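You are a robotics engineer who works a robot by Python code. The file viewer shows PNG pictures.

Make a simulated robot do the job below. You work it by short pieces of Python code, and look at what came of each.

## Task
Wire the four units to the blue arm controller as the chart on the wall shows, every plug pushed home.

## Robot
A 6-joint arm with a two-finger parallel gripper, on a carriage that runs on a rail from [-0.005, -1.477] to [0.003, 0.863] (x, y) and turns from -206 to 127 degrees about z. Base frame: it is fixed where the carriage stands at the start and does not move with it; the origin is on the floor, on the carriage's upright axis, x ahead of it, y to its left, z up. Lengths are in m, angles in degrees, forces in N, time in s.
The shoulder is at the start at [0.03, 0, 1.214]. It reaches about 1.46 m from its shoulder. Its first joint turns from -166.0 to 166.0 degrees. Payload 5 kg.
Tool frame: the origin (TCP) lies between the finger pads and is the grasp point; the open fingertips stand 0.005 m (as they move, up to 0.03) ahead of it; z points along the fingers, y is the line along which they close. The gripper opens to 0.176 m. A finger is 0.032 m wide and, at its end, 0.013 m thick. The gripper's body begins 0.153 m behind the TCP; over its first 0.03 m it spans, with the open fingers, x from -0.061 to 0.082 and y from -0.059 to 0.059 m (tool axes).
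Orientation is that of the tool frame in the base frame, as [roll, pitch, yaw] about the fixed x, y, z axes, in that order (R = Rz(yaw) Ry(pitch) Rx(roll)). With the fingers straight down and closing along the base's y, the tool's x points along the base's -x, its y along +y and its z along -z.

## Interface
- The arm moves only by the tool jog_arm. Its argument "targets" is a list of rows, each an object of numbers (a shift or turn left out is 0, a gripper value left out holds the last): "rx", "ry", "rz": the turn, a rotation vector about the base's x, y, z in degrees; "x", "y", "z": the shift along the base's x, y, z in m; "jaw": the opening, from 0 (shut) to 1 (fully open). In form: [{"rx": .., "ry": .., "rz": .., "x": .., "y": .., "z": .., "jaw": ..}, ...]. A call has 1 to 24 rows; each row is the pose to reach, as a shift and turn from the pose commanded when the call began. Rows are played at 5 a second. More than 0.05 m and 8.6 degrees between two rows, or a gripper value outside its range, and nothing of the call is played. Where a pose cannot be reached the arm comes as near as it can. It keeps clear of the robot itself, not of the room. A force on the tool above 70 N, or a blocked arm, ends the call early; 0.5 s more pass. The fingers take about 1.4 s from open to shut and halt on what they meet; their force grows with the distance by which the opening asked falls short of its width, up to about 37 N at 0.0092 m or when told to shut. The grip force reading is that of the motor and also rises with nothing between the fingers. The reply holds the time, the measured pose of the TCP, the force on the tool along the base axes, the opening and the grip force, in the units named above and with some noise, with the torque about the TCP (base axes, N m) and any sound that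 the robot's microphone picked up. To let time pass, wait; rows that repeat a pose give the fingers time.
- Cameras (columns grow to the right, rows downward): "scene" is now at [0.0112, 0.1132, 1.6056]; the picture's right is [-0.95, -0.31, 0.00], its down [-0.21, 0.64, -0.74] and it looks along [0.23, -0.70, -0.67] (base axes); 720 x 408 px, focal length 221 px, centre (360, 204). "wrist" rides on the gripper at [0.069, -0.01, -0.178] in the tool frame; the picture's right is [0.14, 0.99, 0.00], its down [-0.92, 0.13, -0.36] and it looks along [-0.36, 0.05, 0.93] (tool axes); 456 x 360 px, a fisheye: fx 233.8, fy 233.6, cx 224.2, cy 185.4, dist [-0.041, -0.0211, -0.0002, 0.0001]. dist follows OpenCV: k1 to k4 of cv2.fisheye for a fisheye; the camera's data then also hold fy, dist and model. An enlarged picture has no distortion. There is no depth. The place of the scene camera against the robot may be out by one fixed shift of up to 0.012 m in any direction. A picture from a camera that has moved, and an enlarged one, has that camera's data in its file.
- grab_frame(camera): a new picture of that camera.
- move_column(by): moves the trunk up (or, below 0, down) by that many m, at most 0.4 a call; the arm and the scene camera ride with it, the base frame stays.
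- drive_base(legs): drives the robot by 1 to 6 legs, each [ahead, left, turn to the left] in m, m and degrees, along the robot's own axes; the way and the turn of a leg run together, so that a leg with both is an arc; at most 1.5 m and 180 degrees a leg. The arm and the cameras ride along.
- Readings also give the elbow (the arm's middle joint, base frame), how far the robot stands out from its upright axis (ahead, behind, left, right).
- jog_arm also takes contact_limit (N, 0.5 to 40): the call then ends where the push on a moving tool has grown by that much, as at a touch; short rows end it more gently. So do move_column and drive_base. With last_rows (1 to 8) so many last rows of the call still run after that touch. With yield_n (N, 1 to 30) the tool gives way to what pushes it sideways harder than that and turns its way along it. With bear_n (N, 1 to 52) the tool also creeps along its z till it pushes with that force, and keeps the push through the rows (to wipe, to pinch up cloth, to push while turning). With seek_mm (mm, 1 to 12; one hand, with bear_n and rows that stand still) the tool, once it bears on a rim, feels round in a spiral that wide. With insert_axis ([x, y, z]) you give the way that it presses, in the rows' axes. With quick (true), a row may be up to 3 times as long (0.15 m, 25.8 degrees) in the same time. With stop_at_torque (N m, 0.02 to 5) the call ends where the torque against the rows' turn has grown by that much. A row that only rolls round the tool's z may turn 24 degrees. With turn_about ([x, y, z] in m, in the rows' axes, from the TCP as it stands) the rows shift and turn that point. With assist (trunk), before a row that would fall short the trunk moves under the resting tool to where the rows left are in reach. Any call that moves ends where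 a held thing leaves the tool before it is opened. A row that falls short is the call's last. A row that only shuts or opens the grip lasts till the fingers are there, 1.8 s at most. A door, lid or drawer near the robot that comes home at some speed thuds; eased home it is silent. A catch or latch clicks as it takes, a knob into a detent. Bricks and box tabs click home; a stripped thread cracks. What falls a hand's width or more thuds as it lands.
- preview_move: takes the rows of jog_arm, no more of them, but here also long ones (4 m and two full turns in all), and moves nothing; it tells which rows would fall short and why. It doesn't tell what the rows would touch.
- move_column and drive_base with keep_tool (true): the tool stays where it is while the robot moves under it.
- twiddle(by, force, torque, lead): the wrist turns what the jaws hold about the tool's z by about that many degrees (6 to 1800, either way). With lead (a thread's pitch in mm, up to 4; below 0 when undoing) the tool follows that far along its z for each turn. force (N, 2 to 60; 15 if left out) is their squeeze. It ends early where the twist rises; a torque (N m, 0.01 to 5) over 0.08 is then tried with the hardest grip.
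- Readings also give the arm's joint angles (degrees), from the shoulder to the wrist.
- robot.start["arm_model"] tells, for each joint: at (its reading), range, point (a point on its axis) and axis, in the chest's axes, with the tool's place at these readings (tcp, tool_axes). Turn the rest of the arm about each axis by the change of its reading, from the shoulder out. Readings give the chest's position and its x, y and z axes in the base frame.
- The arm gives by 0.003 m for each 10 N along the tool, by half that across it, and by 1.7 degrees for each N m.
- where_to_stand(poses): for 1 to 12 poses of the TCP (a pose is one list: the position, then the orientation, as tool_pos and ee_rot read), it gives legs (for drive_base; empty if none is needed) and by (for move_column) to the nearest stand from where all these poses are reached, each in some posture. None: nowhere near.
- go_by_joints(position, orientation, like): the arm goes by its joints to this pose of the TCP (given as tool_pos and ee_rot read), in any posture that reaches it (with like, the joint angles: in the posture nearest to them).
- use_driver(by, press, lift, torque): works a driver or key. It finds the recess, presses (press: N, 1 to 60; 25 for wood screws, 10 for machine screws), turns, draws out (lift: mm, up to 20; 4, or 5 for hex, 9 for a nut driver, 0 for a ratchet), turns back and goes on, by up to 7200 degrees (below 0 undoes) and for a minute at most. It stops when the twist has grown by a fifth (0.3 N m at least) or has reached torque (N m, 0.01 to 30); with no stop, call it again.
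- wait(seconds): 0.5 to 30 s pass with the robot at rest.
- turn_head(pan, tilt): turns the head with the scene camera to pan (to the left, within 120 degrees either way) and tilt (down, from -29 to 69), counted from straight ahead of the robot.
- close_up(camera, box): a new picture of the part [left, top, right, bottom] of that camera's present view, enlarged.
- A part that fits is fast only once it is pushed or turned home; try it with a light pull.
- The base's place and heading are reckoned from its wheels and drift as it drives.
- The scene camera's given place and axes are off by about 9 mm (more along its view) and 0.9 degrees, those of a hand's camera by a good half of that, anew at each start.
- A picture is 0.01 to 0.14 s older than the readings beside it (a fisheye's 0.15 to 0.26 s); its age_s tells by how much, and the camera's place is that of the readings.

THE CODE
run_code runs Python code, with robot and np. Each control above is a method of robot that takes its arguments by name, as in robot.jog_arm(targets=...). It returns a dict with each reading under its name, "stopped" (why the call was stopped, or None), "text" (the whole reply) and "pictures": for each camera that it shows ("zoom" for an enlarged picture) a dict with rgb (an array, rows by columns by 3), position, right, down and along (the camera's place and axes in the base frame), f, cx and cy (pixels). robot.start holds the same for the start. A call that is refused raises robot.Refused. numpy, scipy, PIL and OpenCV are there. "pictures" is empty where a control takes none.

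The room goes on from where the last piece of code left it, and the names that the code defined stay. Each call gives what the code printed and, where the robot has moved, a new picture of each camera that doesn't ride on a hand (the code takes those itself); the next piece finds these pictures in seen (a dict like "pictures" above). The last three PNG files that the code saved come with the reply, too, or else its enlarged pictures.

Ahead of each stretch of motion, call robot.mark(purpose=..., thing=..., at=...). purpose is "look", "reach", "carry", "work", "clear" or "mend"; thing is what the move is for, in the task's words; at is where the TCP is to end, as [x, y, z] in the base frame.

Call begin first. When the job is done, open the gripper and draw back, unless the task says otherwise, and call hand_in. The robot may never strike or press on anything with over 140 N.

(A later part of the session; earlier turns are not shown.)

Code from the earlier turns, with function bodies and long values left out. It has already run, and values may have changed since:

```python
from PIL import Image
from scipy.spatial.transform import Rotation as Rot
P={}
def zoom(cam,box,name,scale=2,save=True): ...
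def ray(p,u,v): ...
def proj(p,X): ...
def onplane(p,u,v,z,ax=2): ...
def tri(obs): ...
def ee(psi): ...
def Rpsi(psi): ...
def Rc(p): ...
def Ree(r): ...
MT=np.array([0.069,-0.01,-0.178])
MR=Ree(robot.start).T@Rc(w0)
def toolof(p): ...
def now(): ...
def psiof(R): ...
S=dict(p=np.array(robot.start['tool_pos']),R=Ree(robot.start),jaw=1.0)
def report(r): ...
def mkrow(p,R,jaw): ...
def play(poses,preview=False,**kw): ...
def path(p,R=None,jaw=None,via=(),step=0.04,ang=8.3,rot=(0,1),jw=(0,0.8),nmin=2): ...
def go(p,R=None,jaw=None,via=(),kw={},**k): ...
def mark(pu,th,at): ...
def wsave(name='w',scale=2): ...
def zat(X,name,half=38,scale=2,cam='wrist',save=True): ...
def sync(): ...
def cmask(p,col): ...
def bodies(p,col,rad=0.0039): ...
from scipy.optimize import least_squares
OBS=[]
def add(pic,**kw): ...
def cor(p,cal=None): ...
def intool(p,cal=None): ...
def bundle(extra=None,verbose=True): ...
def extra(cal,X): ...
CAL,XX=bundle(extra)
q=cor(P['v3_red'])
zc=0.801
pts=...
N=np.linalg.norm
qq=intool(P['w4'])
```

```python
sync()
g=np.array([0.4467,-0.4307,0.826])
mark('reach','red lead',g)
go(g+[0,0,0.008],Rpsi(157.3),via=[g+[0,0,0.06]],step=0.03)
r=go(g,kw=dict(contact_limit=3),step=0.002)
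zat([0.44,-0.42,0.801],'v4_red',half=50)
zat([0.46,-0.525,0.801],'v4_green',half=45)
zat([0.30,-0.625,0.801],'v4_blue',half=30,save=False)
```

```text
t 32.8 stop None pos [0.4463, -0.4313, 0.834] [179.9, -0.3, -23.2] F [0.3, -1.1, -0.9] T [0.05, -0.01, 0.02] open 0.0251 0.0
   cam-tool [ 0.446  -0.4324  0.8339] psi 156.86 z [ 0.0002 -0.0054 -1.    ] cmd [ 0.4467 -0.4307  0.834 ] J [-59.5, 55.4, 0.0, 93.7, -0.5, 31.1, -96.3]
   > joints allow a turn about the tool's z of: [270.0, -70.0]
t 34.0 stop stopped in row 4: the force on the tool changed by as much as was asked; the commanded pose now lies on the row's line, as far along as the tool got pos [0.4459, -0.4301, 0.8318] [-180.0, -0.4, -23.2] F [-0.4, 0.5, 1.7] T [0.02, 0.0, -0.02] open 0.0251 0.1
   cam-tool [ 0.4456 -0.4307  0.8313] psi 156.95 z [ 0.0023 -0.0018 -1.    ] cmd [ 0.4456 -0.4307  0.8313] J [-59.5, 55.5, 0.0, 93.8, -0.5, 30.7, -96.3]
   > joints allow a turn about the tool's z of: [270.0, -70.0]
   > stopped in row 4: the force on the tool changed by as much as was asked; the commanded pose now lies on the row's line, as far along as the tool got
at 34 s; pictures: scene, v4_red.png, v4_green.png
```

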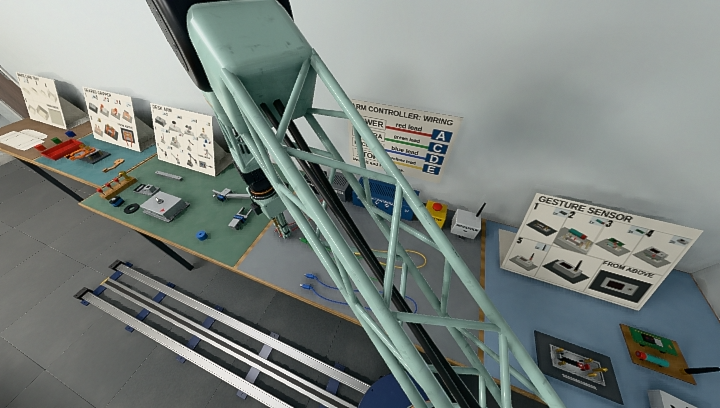

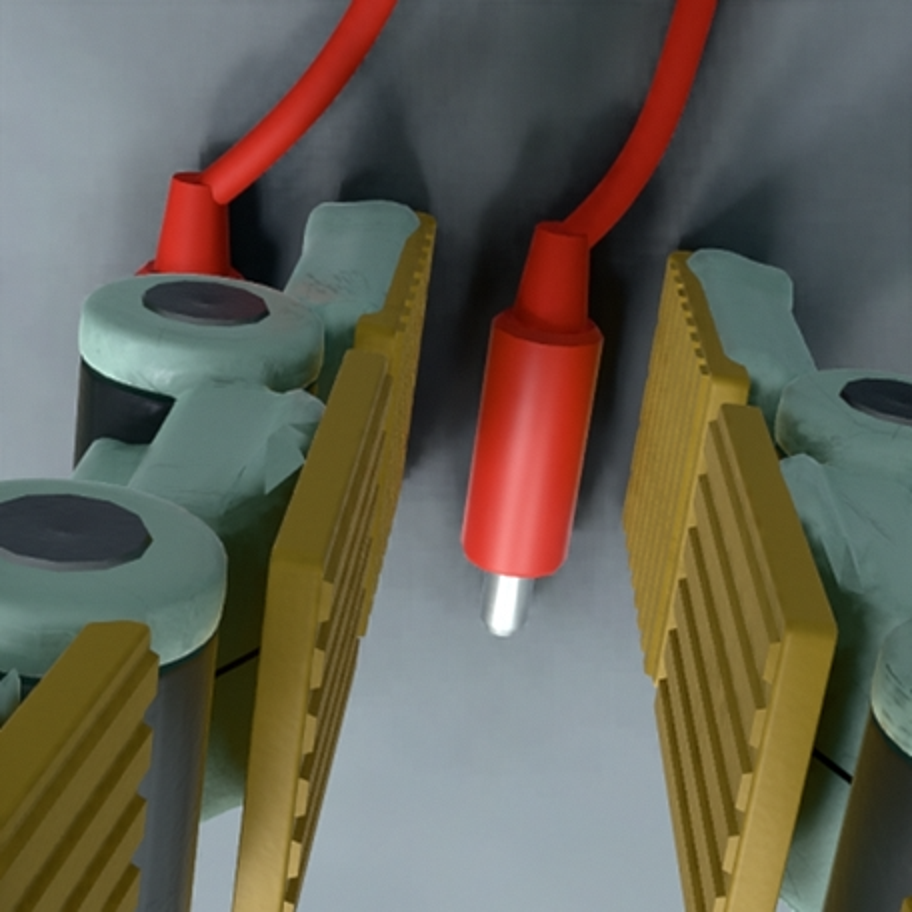

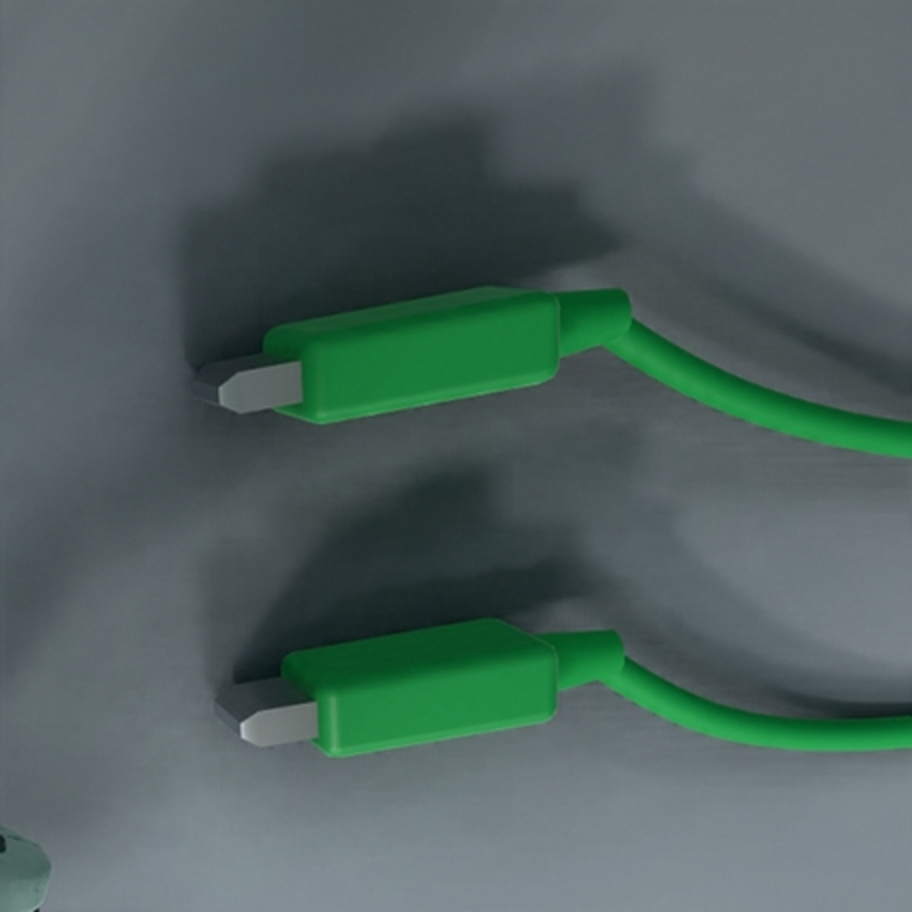

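```python
add('v4_red',r1t=(502/2,632/2),r1r=(563/2,229/2),r2r=(197/2,178/2))
add('v4_green',g2t=(219/2,395/2),g2r=(629/2,312/2),g1t=(241/2,731/2),g1r=(622/2,652/2))
def extra(cal,X):
    q=intool(P['f3'],cal)
    c=np.array([onplane(q,u/2,v/2,0.0298) for u,v in [(567,258),(524,497),(353,226),(322,470)]])
    e=onplane(intool(P['w4'],cal),585/3,250/3,0.005)
    return np.r_[c.mean(0)[:2]/0.0003,(c[0,0]+c[1,0]-c[2,0]-c[3,0])/0.0008,(c[0,1]-c[1,1]+c[2,1]-c[3,1])/0.0004,(e[1]+0.0883)/0.0006,((X['r1r'][2]+X['r2r'][2]+X['r1t'][2])/3-0.006-0.8017)/0.0005]
CAL,XX=bundle(extra)
mark('reach','red lead',S['p']+[0,0,0.001])
r=play([(S['p']+[0,0,0.001],S['R'],0.1),(S['p']+[0,0,0.001],S['R'],0.0)])
def zt(name,half=38,at=(-0.02,0,0.025),save=True,scale=2):
    t,R=now(); return zat(t+R@np.array(at),name,half=half,save=save,scale=scale)
zt('h1')
```

```text
cal [ 0.0022  0.0004 -0.005 ] [ 0.0308 -0.4889 -0.4366] sd [0.0008 0.0006 0.0013] [0.1046 0.1192 0.1648] drift [-0.0016 -0.001  -0.0014] rms 0.000518475306568692
v0 [ 0.0005  0.0001  0.0003  0.0006 -0.0044  0.0003]
v1 [-0.0005 -0.0001  0.     -0.0004  0.0013 -0.0001]
v2 [ 0.0004 -0.0003  0.0001 -0.0006 -0.001   0.0008]
v3 [-0.0019 -0.0001 -0.0001 -0.0003  0.0004 -0.0036]
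v4 [ 0.0002  0.0005 -0.0002  0.0006 -0.0002  0.0002]
b1r [ 0.2804 -0.654   0.8091]
b1t [ 0.2738 -0.6088  0.813 ]
b2r [ 0.3195 -0.6476  0.8094]
b2t [ 0.3131 -0.6028  0.8134]
g1r [ 0.4383 -0.5495  0.8109]
g1t [ 0.4419 -0.5038  0.8139]
g2r [ 0.4778 -0.5522  0.8111]
g2t [ 0.4816 -0.5067  0.8138]
r1r [ 0.4621 -0.4374  0.8074]
r1t [ 0.4192 -0.4197  0.8084]
r2r [ 0.477  -0.4019  0.8071]
r2t [ 0.4337 -0.385   0.8092]
y1r [ 0.4726 -0.7784  0.8074]
y1t [ 0.4621 -0.7296  0.8059]
y2r [ 0.512  -0.771   0.8058]
y2t [ 0.5018 -0.7216  0.8058]
t 34.7 stop None pos [0.4448, -0.4306, 0.8336] [180.0, -0.4, -23.0] F [-0.2, -0.2, 1.4] T [-0.02, 0.02, 0.0] open 0.0121 36.3
   cam-tool [ 0.4448 -0.4307  0.8322] psi 157.21 z [ 0.0014 -0.0018 -1.    ] cmd [ 0.4456 -0.4307  0.8323] J [-59.5, 55.4, 0.0, 93.8, -0.5, 30.8, -96.5]
   > joints allow a turn about the tool's z of: [270.0, -70.0]
at 35 s; pictures: scene, h1.png
```

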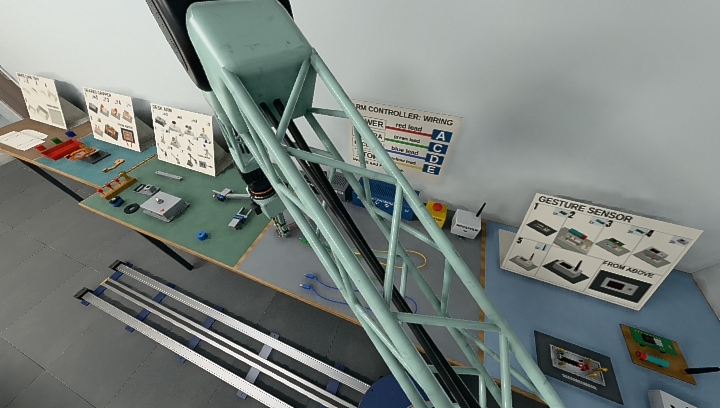

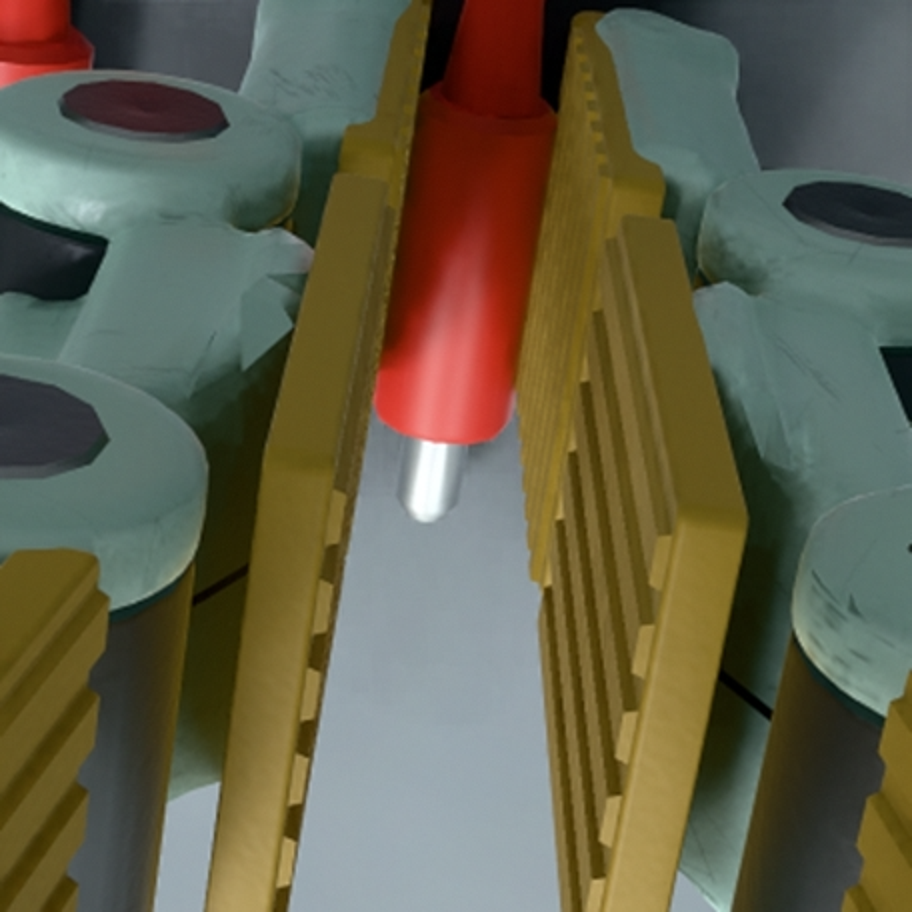

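```python
P['v1_f1L']=P['f1L']
add('v1_f1L',A=(37/2,45/2),CAM=(584/2,637/2)); add('v3_yel',A=(154,48),B=(223,21))
print(tri([(cor(P['v1_f1L']),37/2,45/2),(cor(P['v3_yel']),154,48)]))
q=intool(P['h1'])
for n,(u,v) in dict(tip=(426,517),shL=(376,408),shR=(512,422),bL=(421,98),bR=(557,115)).items(): print(n,onplane(q,u/2,v/2,0.0245))
A0=tri([(cor(P['v1_f1L']),37/2,45/2),(cor(P['v3_yel']),154,48)])[0]
tgt=A0+[-0.031-0.03,0,0.0245]; print(tgt)
if 0.70<A0[0]<0.75 and 0.83<A0[2]<0.85:
    sync(); mark('carry','red lead',tgt)
    go(tgt,Rpsi(0),via=[S['p']+[0,0,0.09],tgt+[-0.07,0.02,0.04]],rot=(0.08,0.95))
    wsave('v5'); zt('v5_h',half=45,at=(-0.04,0,0.025))
```

```text
(array([ 0.701 , -0.6674,  0.8375]), [0.0003, 0.0003])
tip [-0.0283 -0.0004  0.0245]
shL [-0.019  -0.0058  0.0245]
shR [-0.0186  0.0055  0.0245]
bL [ 0.0081 -0.0058  0.0245]
bR [0.0082 0.0051 0.0245]
[ 0.64   -0.6674  0.862 ]
t 39.6 stop None pos [0.6412, -0.6677, 0.8618] [179.9, 0.1, 179.9] F [0.5, 0.1, 0.7] T [-0.01, 0.0, -0.02] open 0.0121 36.8
   cam-tool [ 0.6416 -0.6665  0.8616] psi 0.04 z [ 0.0049  0.0012 -1.    ] cmd [ 0.64   -0.6674  0.862 ] J [-38.0, 50.5, 0.0, 102.3, 0.0, 27.0, 38.6]
   > joints allow a turn about the tool's z of: [130.0, -210.0]
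at 40 s; pictures: scene, v5.png, v5_h.png
```

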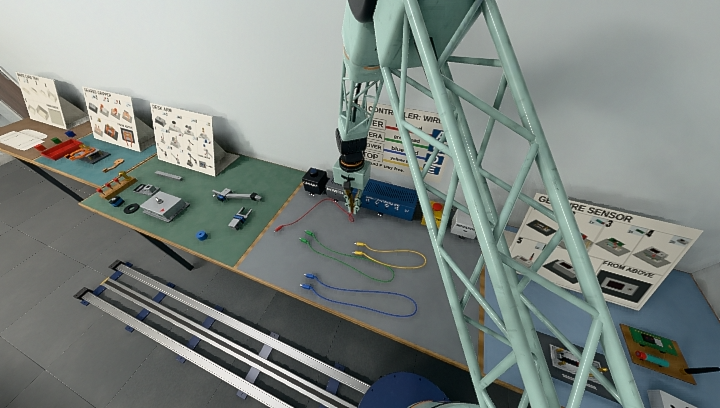

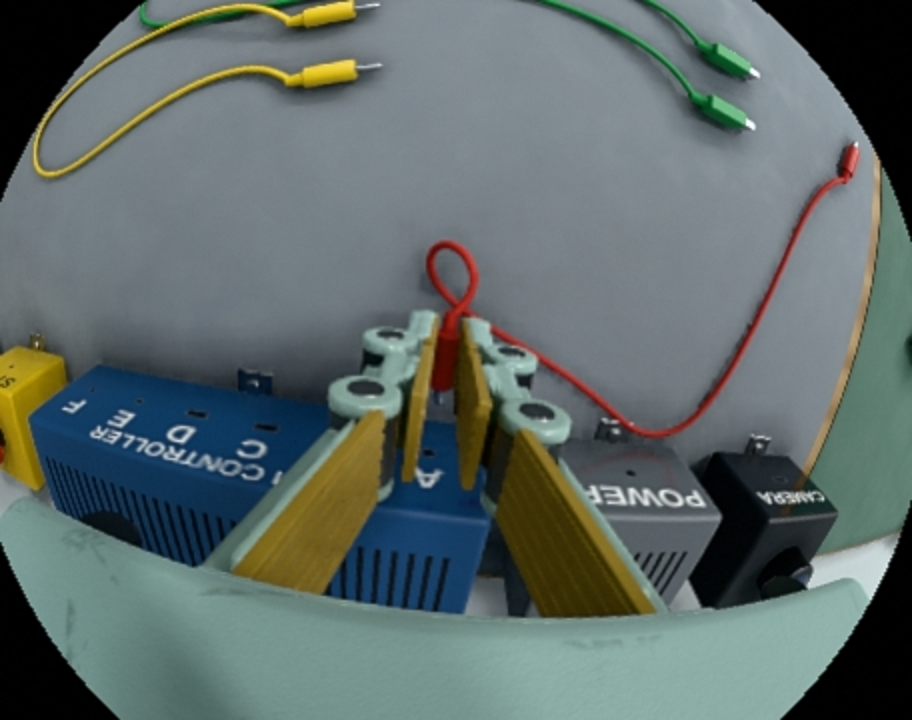

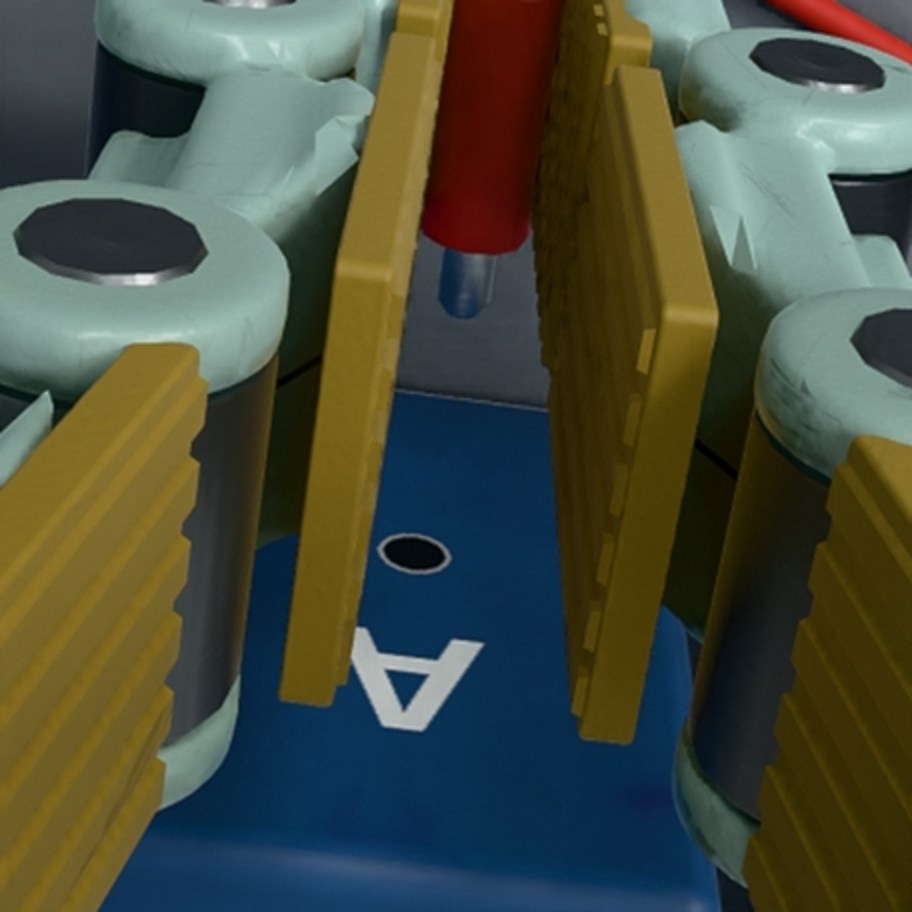

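```python
def mosaic(names,name='m',scale=2):
    ims=[P[n]['rgb'] for n in names]
    if len(ims)%2: ims.append(np.zeros_like(ims[0]))
    im=np.vstack([np.hstack(ims[i:i+2]) for i in range(0,len(ims),2)])
    Image.fromarray(im).resize((int(im.shape[1]*scale),int(im.shape[0]*scale)),Image.BICUBIC).save(name+'.png')
zat([0.70,-0.78,0.83],'v5_CD',half=36,save=False)
zat([0.70,-0.87,0.83],'v5_EF',half=26,save=False)
zat([0.70,-0.55,0.825],'v5_P',half=32,save=False)
zat([0.70,-0.42,0.825],'v5_CAM',half=26,save=False)
mosaic(['v5_CD','v5_EF','v5_P','v5_CAM'],'m1')
zat([0.49,-0.75,0.807],'v5_yel',half=36,save=False)
zat([0.46,-0.53,0.81],'v5_green',half=32,save=False)
mosaic(['v5_yel','v5_green','v2_tabC','v2_A'],'m2')
zat([0.69,-0.70,0.84],'sc',half=45,cam='scene')
```

```text
at 40 s; pictures: m1.png, m2.png, sc.png
```

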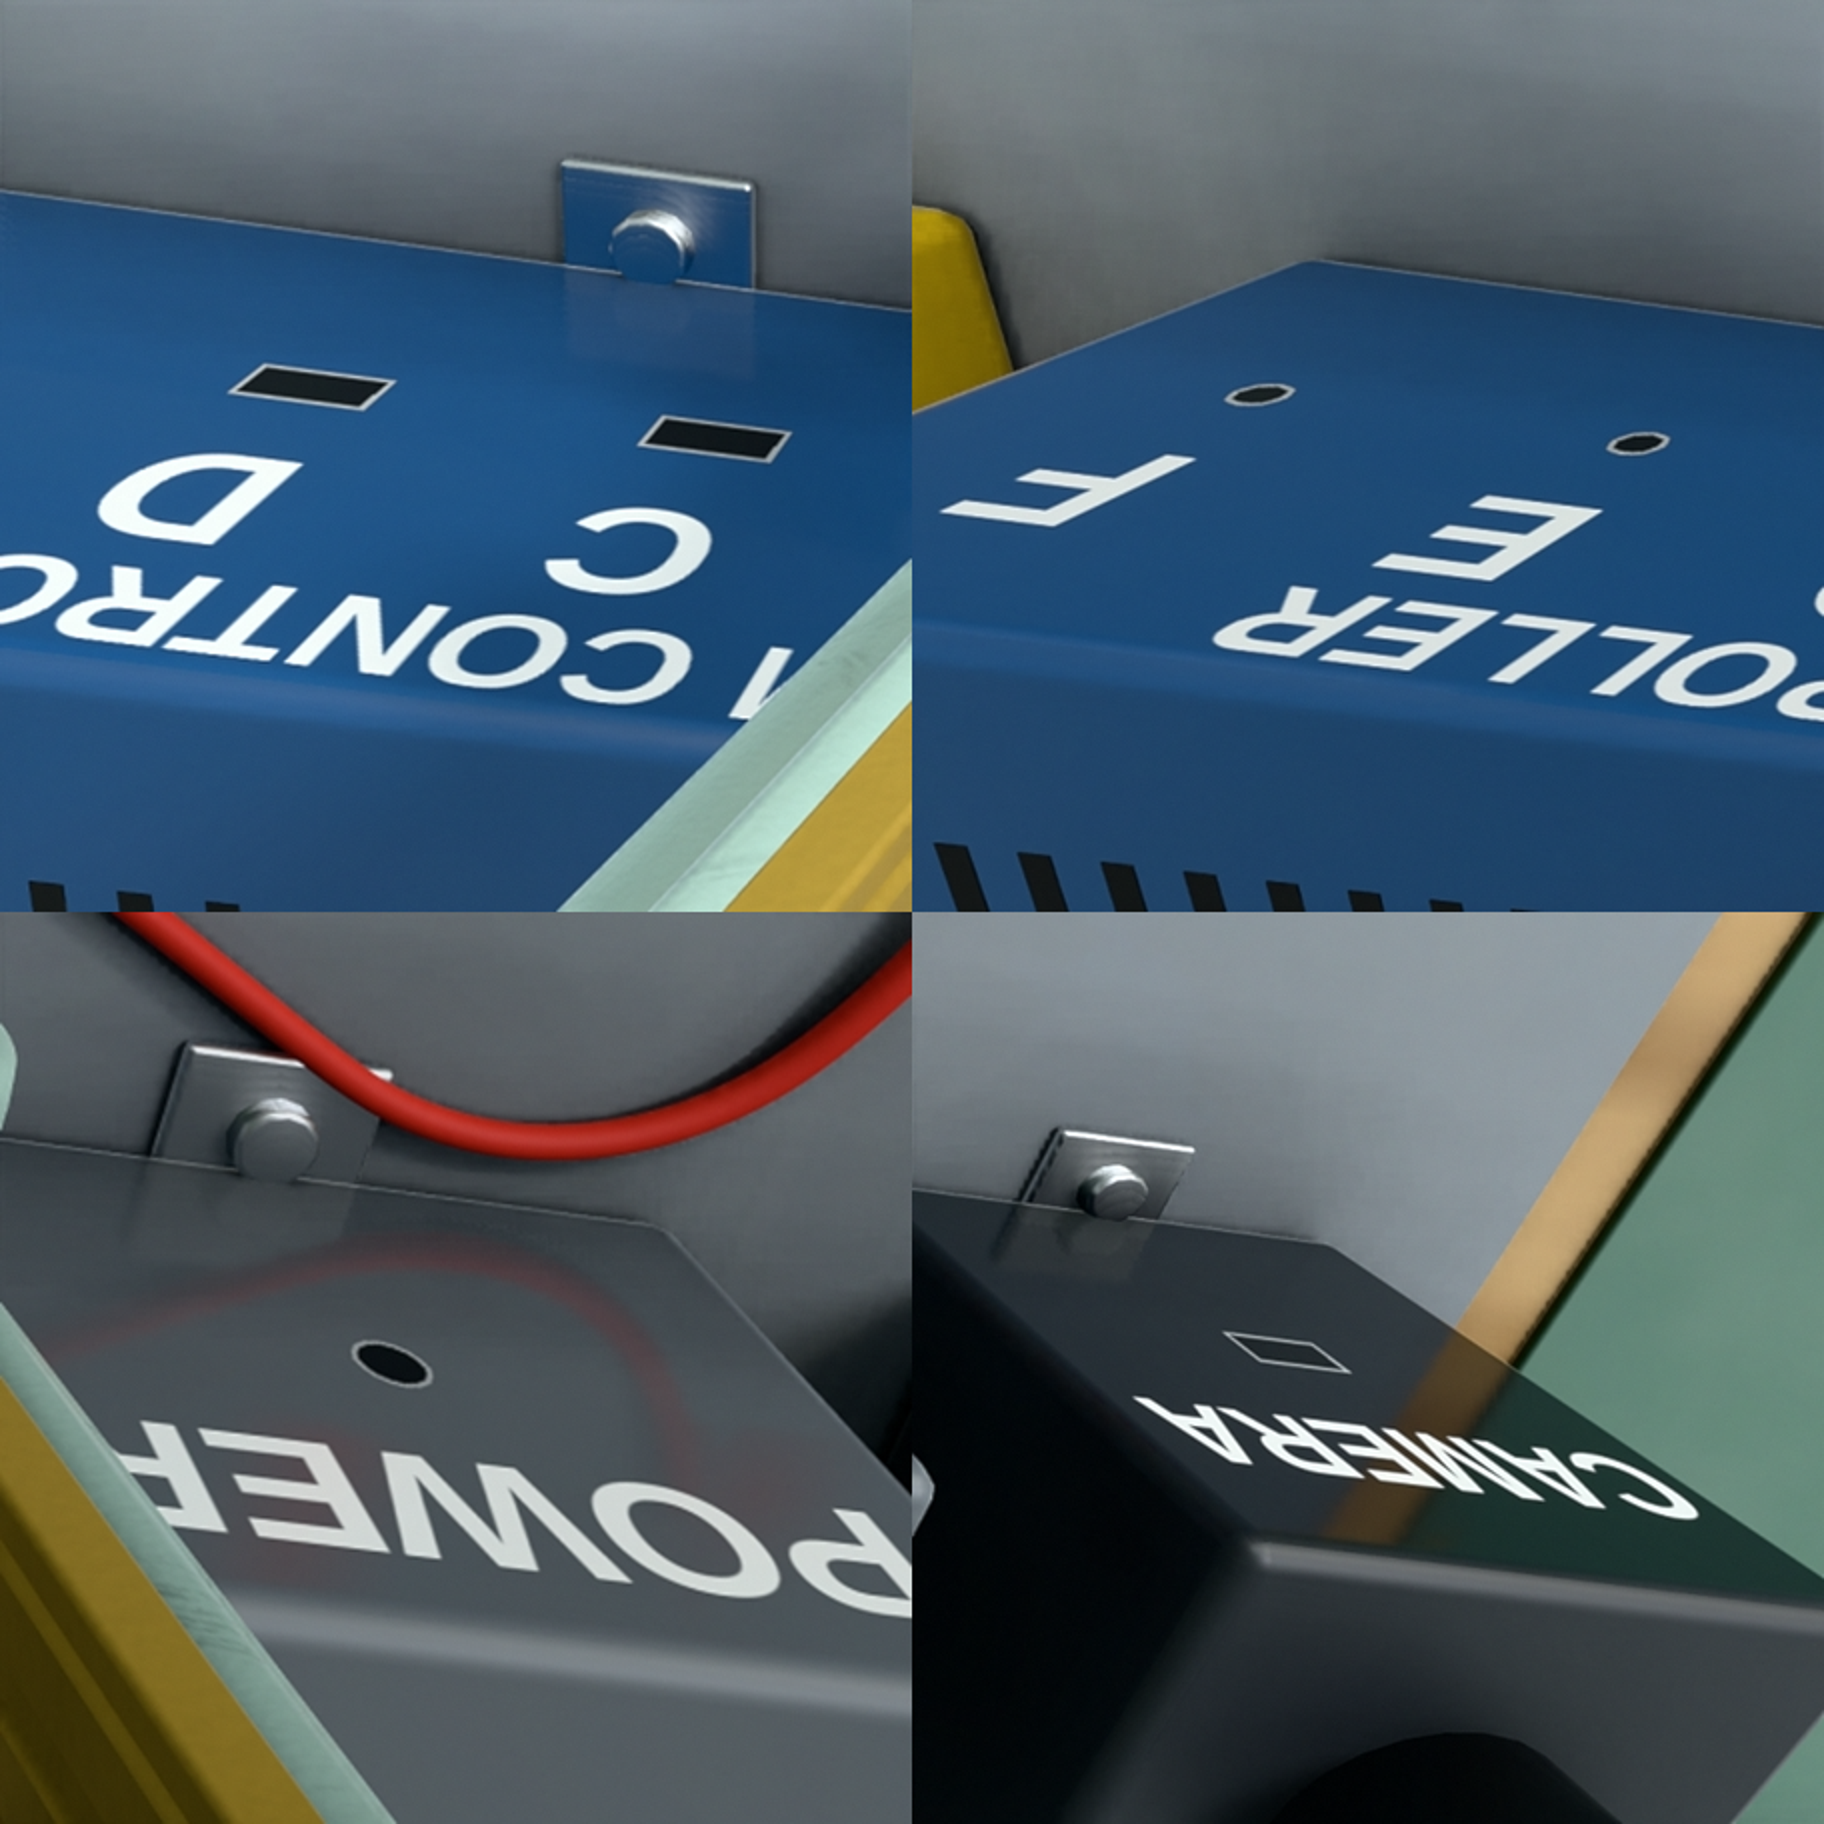

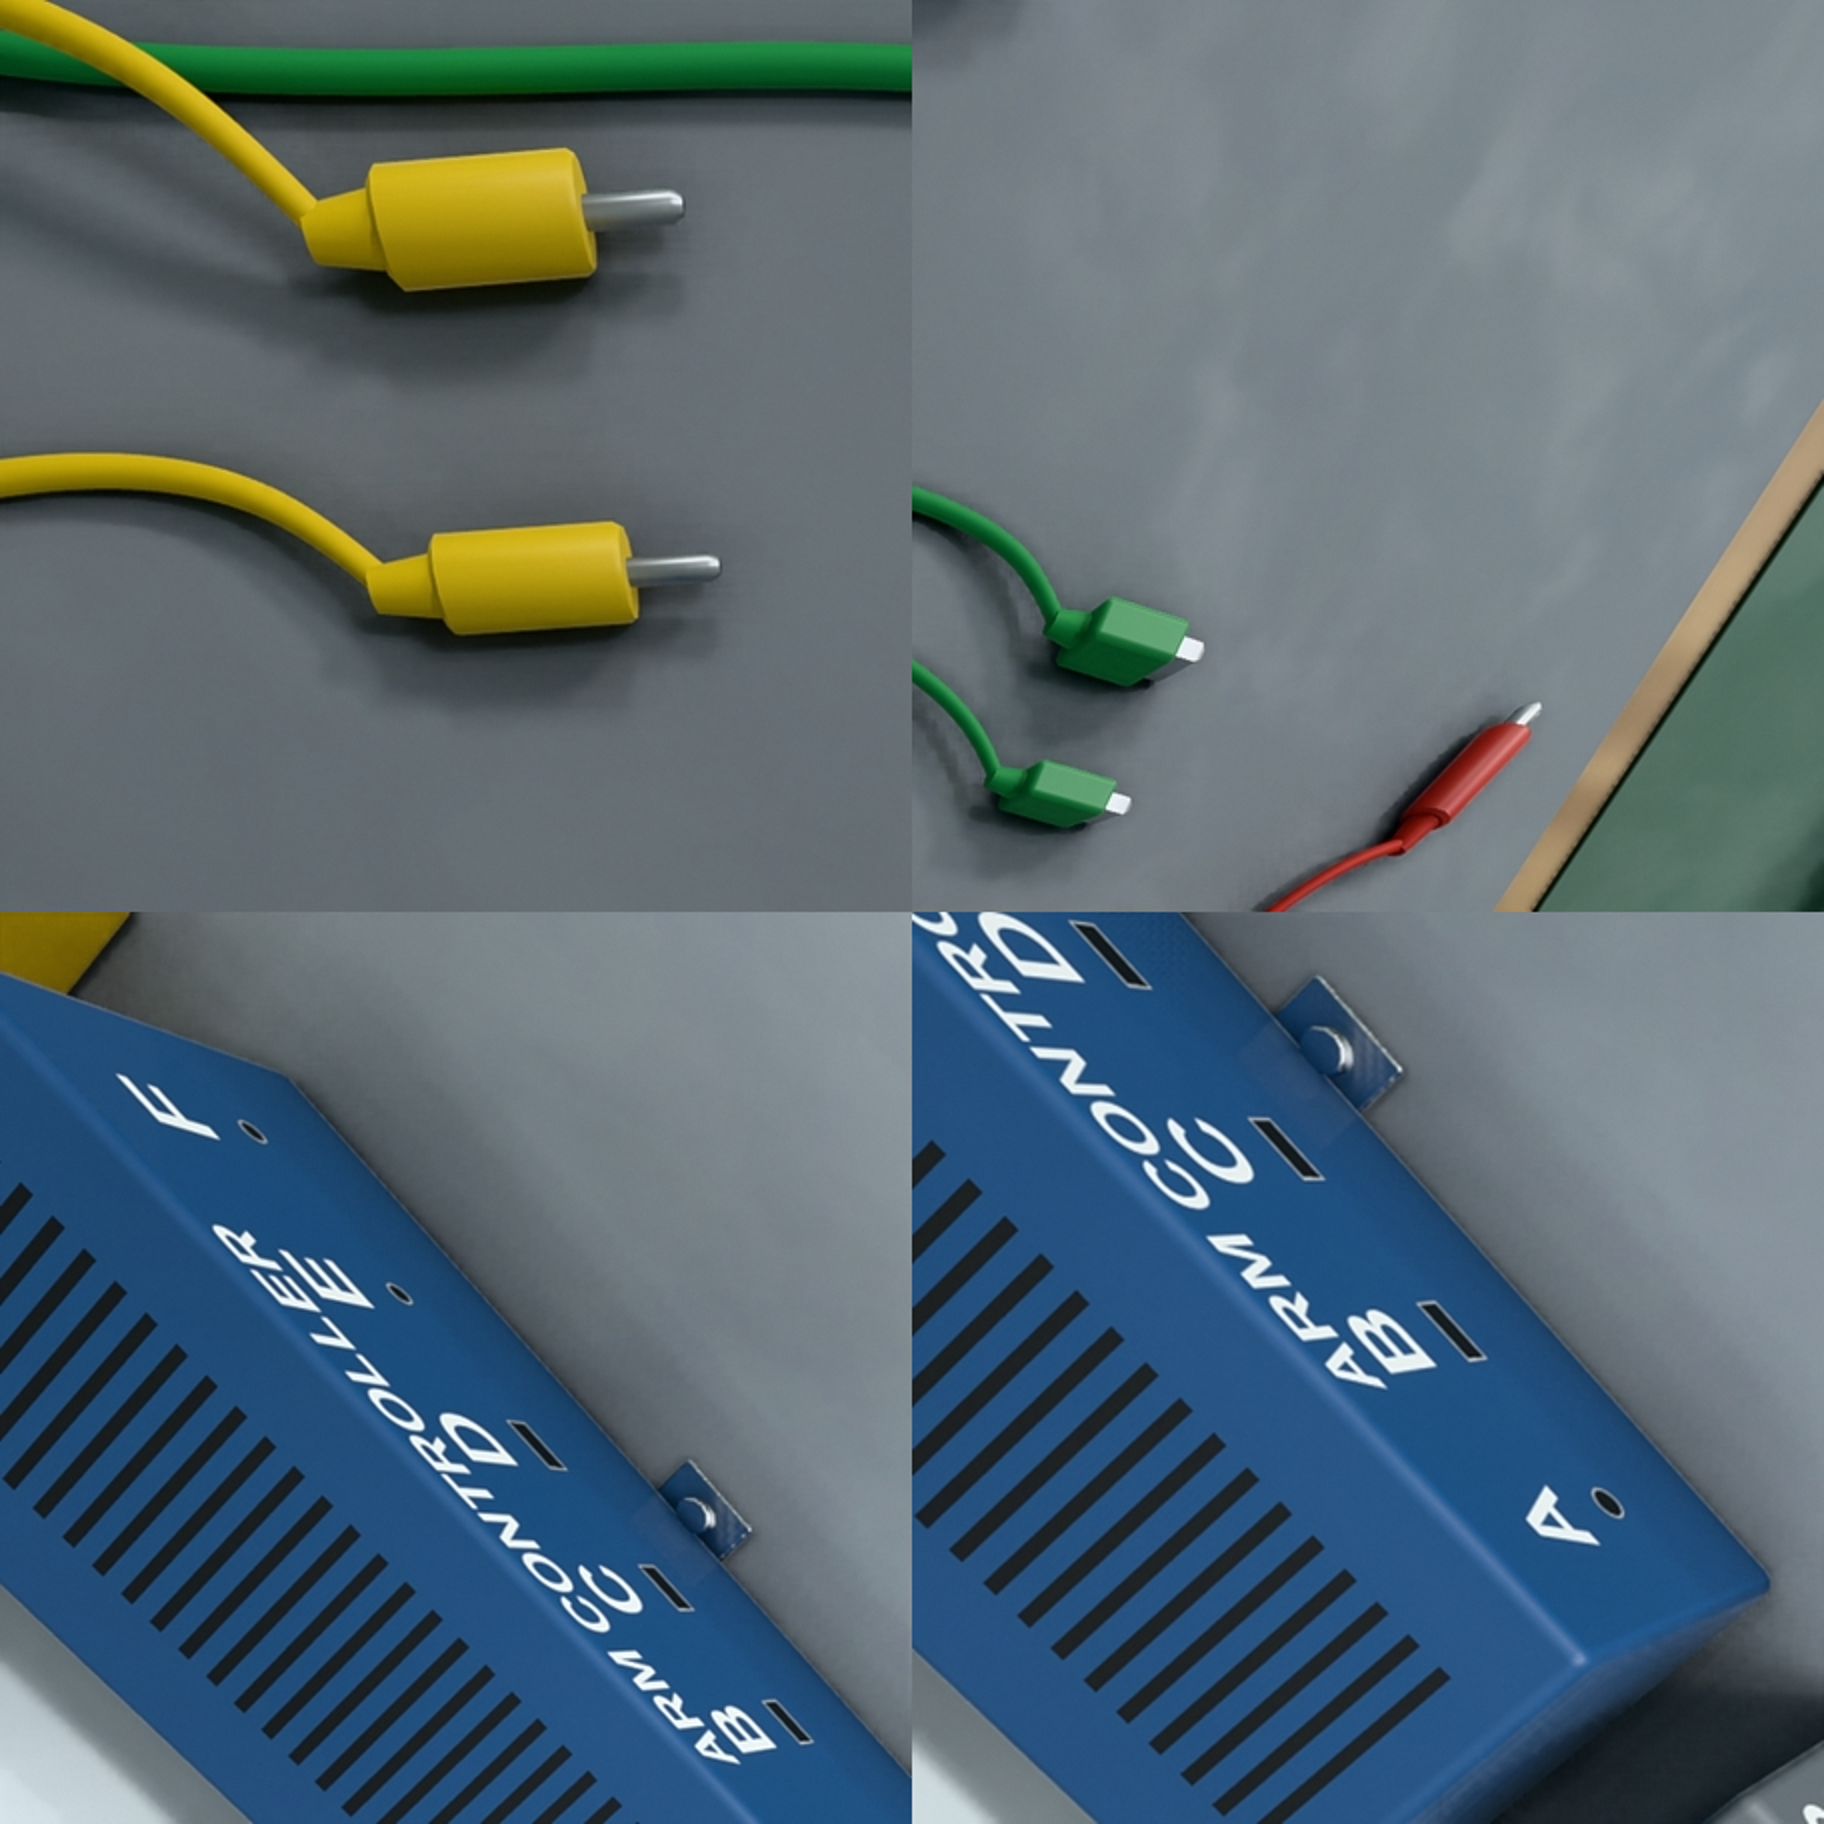

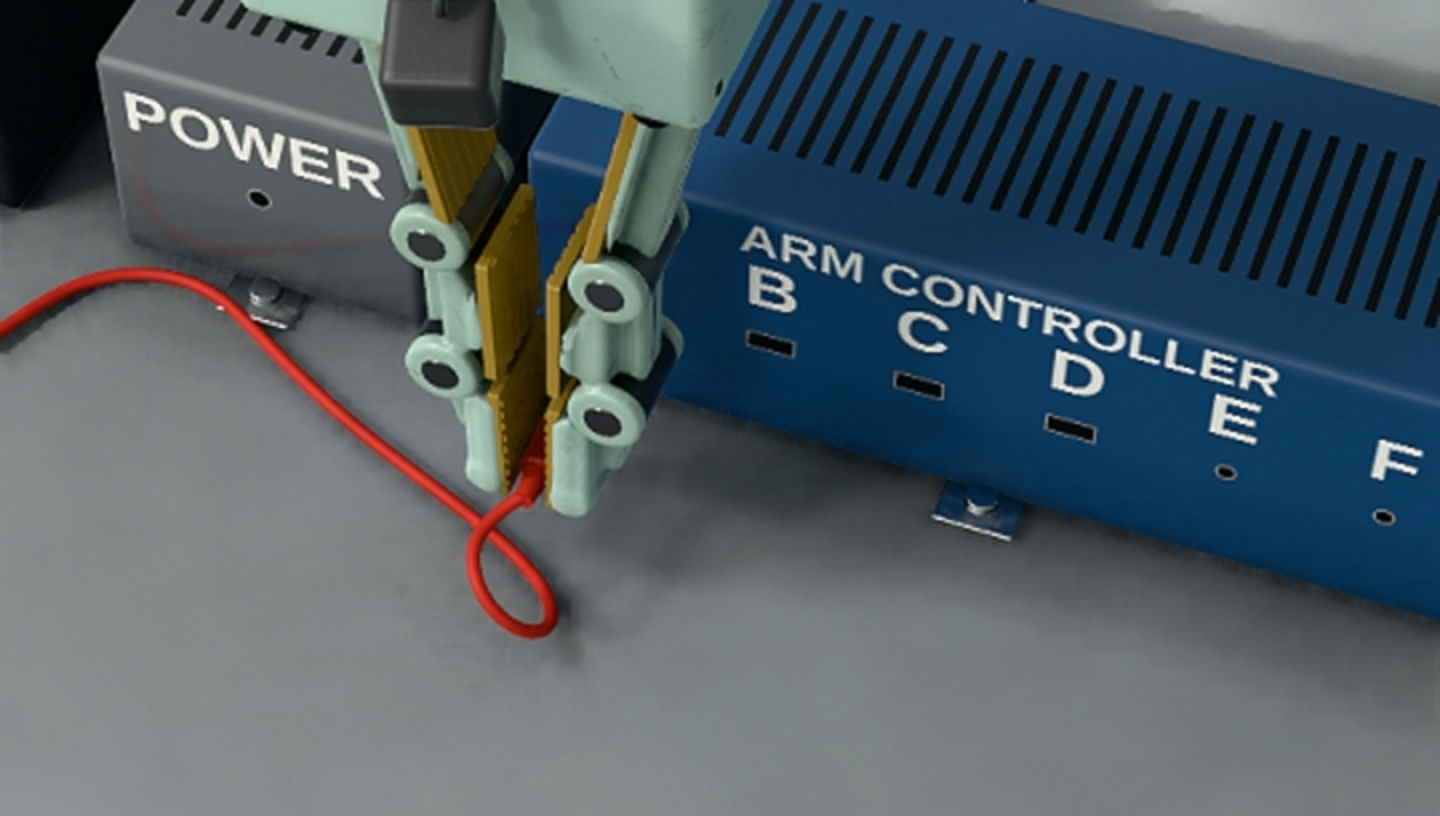

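```python
def addm(pic,**kw):
    for k,(u,v) in kw.items(): OBS.append((pic,k,(u%912)/2,(v%912)/2))
addm('v5_h',A=(414.5,553.5))
addm('v5_CD',D=(312,386.5),C=(715,439))
addm('v5_EF',F=(1260,395),E=(1638,443.5))
addm('v5_P',PW=(392,1363.5)); addm('v5_CAM',CAM=(1287,1352.5))
addm('v5_yel',y1t=(684,205),y1r=(313,232),y2t=(720,567),y2r=(376,589))
addm('v5_green',g1t=(1203,651),g1r=(1052,626),g2t=(1130,804),g2r=(991,778),r2t=(1540,705),r2r=(1400,846))
addm('v2_tabC',F=(252,1132),E=(400,1294),D=(537,1445),C=(666,1588),B=(788,1722))
addm('v2_A',A=(1608,1502),B=(1452,1331),C=(1287,1149),D=(1111,955))
CAL,XX=bundle(extra)
q=intool(P['v5_h'])
for n,(u,v) in dict(tip=(463,314),shL=(421,226),shR=(531,236),A=(414.5,553.5)).items(): print(n,onplane(q,u/2,v/2,0.0245))
for pic,u,v in [('v5_h',470,400),('v5_CD',0,191),('v5_CD',900,309),('v5_EF',1330-912,261),('v5_P',0,1138-912),('v5_P',640,1222-912),('v5_CAM',1300-912,1241-912)]: print(pic,onplane(cor(P[pic]),u/2,v/2,0.8017))
t,R=now()
for pic,k,u,v in OBS:
    if pic.startswith('v5') and k[0].isupper(): print(k,onplane(cor(P[pic]),u,v,0.837))
```

```text
cal [ 0.0022  0.0004 -0.0058] [ 0.0697 -0.4251 -0.4977] sd [0.0006 0.0005 0.0009] [0.0895 0.0952 0.1242] drift [-0.001  -0.0009 -0.0006] rms 0.0005258976709365151
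v0 [ 0.0004 -0.      0.0003  0.0001 -0.0048  0.0002]
v1 [-0.0004  0.     -0.0002 -0.0001  0.0014 -0.0002]
v2 [ 0.0005 -0.      0.0001 -0.0002 -0.0021  0.0015]
v3 [-0.002  -0.0001 -0.0002 -0.0002  0.0003 -0.0033]
v4 [ 0.0003  0.0005 -0.0004  0.0008 -0.0003  0.0006]
v5 [-0.0002 -0.0002  0.0009  0.0001  0.0005 -0.0004]
A [ 0.6987 -0.6685  0.8379]
B [ 0.6986 -0.713   0.8375]
C [ 0.6968 -0.756   0.8409]
CAM [ 0.6978 -0.4239  0.8407]
D [ 0.6969 -0.8002  0.8403]
E [ 0.6969 -0.844   0.8403]
F [ 0.6972 -0.8885  0.8398]
b1r [ 0.2809 -0.6545  0.8092]
b1t [ 0.2742 -0.6092  0.8131]
b2r [ 0.32   -0.6481  0.8096]
b2t [ 0.3134 -0.6031  0.8135]
g1r [ 0.4388 -0.5497  0.8099]
g1t [ 0.4421 -0.5039  0.8143]
g2r [ 0.4784 -0.5524  0.8096]
g2t [ 0.4818 -0.5068  0.8141]
r1r [ 0.4623 -0.4374  0.8073]
r1t [ 0.4194 -0.4197  0.8084]
r2r [ 0.477  -0.4019  0.8071]
r2t [ 0.4341 -0.3847  0.8086]
y1r [ 0.4735 -0.7789  0.8074]
y1t [ 0.4629 -0.7297  0.8061]
y2r [ 0.5128 -0.7713  0.8062]
y2t [ 0.5026 -0.7216  0.8062]
tip [-0.0283 -0.0001  0.0245]
shL [-0.0192 -0.0057  0.0245]
shR [-0.0187  0.0055  0.0245]
A [-0.0573 -0.0014  0.0245]
v5_h [ 0.6986 -0.6625  0.8017]
v5_CD [ 0.6982 -0.8594  0.8017]
v5_CD [ 0.6983 -0.7469  0.8017]
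v5_EF [ 0.6979 -0.9125  0.8017]
v5_P [ 0.6988 -0.5831  0.8017]
v5_P [ 0.6988 -0.5082  0.8017]
v5_CAM [ 0.6994 -0.386   0.8017]
A [ 0.6992 -0.6679  0.837 ]
D [ 0.6988 -0.8015  0.837 ]
C [ 0.699 -0.757  0.837]
F [ 0.6987 -0.8904  0.837 ]
E [ 0.6988 -0.8458  0.837 ]
PW [ 0.6995 -0.5516  0.837 ]
CAM [ 0.6998 -0.4202  0.837 ]
at 40 s; pictures: none, as the robot has not moved
```

```python
ZP=0.8393; ZM=0.8017
A=onplane(cor(P['v5_h']),414.5/2,553.5/2,ZP); print(A)
tip=np.array([-0.0285,-0.0001,0.0245])
sync()
Rg=Rpsi(-0.15)
tgt=A+[-0.004,0,0]-Rg@tip
mark('carry','red lead',tgt)
go(tgt,Rg,step=0.012)
zt('v6_h',half=22,at=(-0.03,0,0.025))
```

```text
[ 0.6977 -0.6679  0.8393]
t 40.5 stop None pos [0.6636, -0.6682, 0.8635] [-180.0, -0.3, 179.5] F [-0.7, -0.3, -0.5] T [0.03, -0.04, -0.01] open 0.0121 36.7
   cam-tool [ 0.6641 -0.6669  0.8643] psi -0.36 z [ 0.0015  0.0005 -1.    ] cmd [ 0.6652 -0.6678  0.8638] J [-36.9, 51.3, 0.0, 99.3, 0.3, 29.5, 37.7]
   > joints allow a turn about the tool's z of: [130.0, -210.0]
at 40 s; pictures: scene, v6_h.png
```

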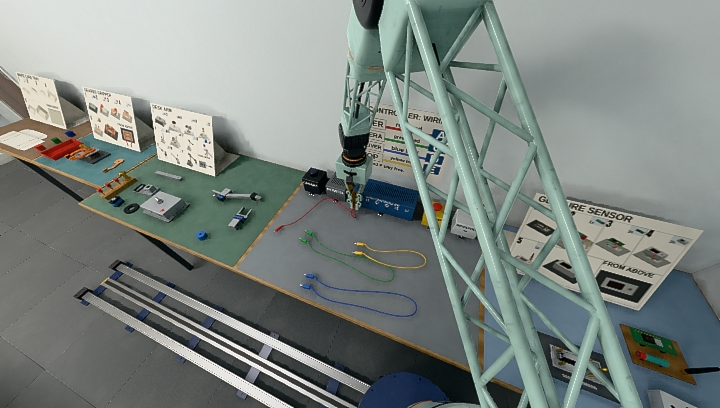

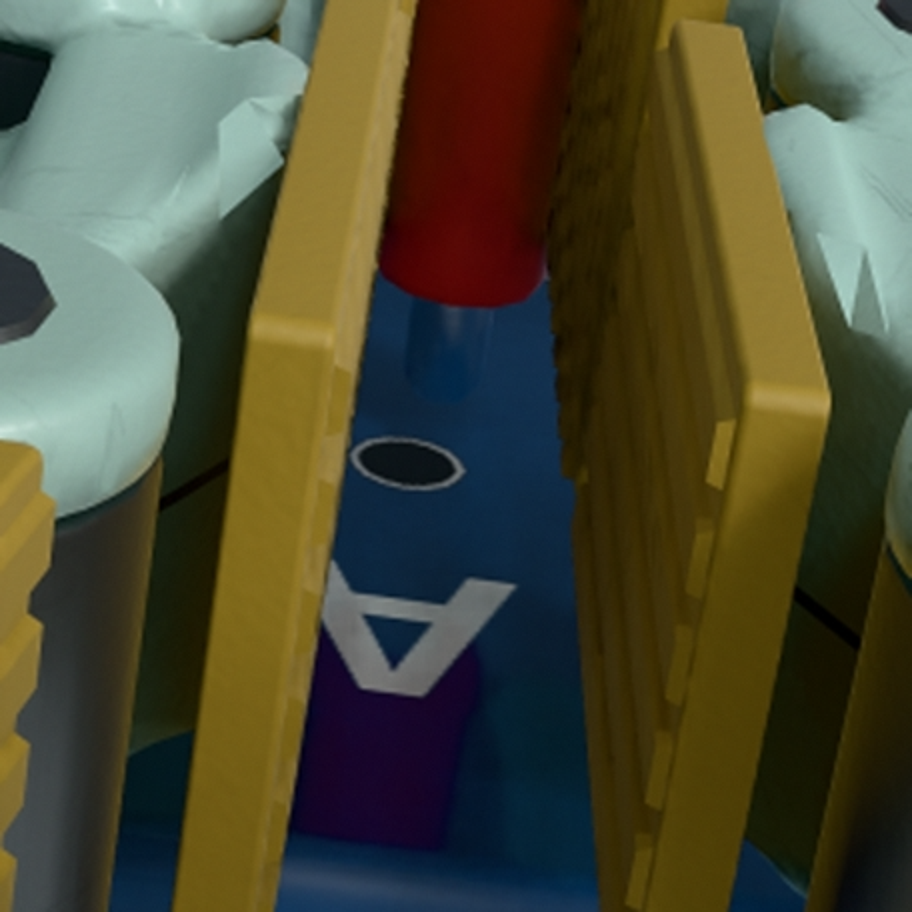

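```python
q=intool(P['v6_h'])
a=onplane(q,407.5/2,463/2,0.0245); b=onplane(q,440/2,398/2,0.0245); print(a,b, onplane(cor(P['v6_h']),407.5/2,463/2,ZP))
sync()
p0=S['p'].copy(); dy=a[1]-b[1]; dz=ZP+0.0245-p0[2]
mark('work','red lead',p0+[0.015,dy,dz])
r=play([(p0+[dx,dy,dz],S['R'],0) for dx in (0.002,0.004,0.006,0.008,0.010)],contact_limit=5)
zt('v7_h',half=22,at=(-0.03,0,0.025))
```

```text
[-0.0336 -0.0018  0.0245] [-0.0284 -0.0003  0.0245] [ 0.698  -0.669   0.8393]
t 41.8 stop stopped in row 4: the force on the tool changed by as much as was asked; the commanded pose now lies on the row's line, as far along as the tool got pos [0.6691, -0.6698, 0.8663] [-180.0, -0.2, 179.5] F [0.1, 0.3, -0.3] T [0.02, -0.03, 0.04] open 0.0121 36.8
   cam-tool [ 0.6703 -0.6684  0.8649] psi -0.27 z [ 0.0007 -0.0001 -1.    ] cmd [ 0.6703 -0.6684  0.8649] J [-36.6, 51.4, 0.0, 98.9, 0.1, 29.7, 37.5]
   > joints allow a turn about the tool's z of: [130.0, -210.0]
   > stopped in row 4: the force on the tool changed by as much as was asked; the commanded pose now lies on the row's line, as far along as the tool got
at 42 s; pictures: scene, v7_h.png
```

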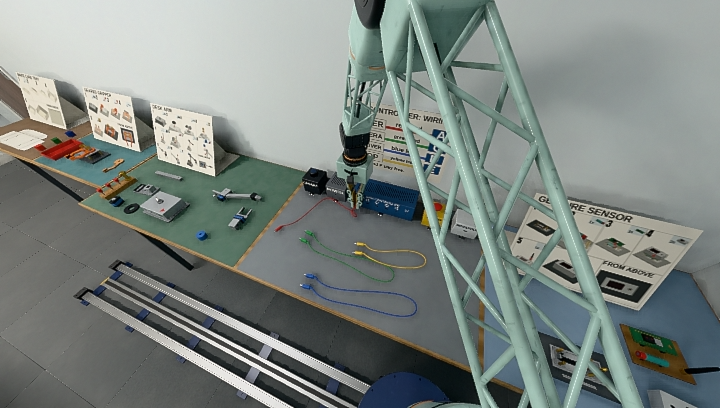

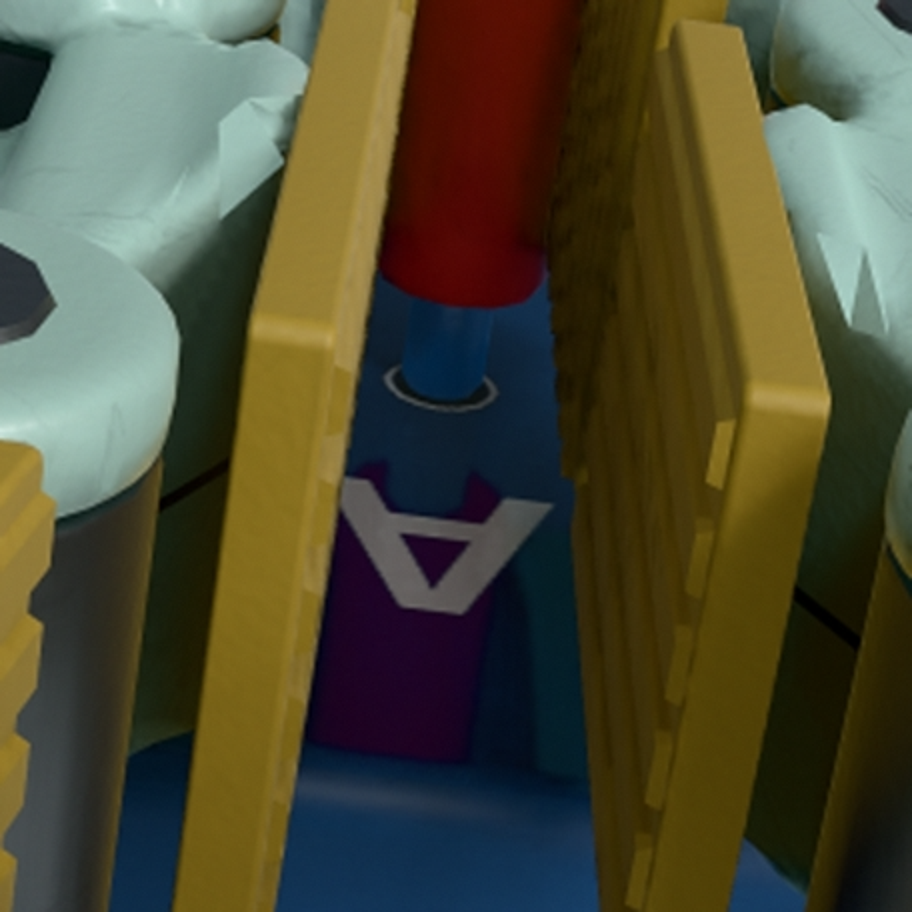

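```python
sync(); p0=S['p'].copy()
r=play([(p0+[dx,0,-0.0012],S['R'],0) for dx in (0.0005,0.002,0.004,0.006,0.008,0.010,0.012)],contact_limit=14)
zt('v8_h',half=22,at=(-0.03,0,0.025))
```

```text
t 43.7 stop stopped in row 7: the force on the tool changed by as much as was asked; the commanded pose now lies on the row's line, as far along as the tool got pos [0.6767, -0.6683, 0.8657] [180.0, -0.5, 179.6] F [3.0, 2.1, 2.7] T [0.05, -0.07, 0.06] open 0.0114 36.7
   cam-tool [ 0.6752 -0.6681  0.8648] psi -0.21 z [-0.0078 -0.002  -1.    ] cmd [ 0.6752 -0.6681  0.8648] J [-36.3, 51.8, 0.0, 97.8, 0.5, 30.8, 36.8]
   > joints allow a turn about the tool's z of: [130.0, -210.0]
   > stopped in row 7: the force on the tool changed by as much as was asked; the commanded pose now lies on the row's line, as far along as the tool got
at 44 s; pictures: scene, v8_h.png
```

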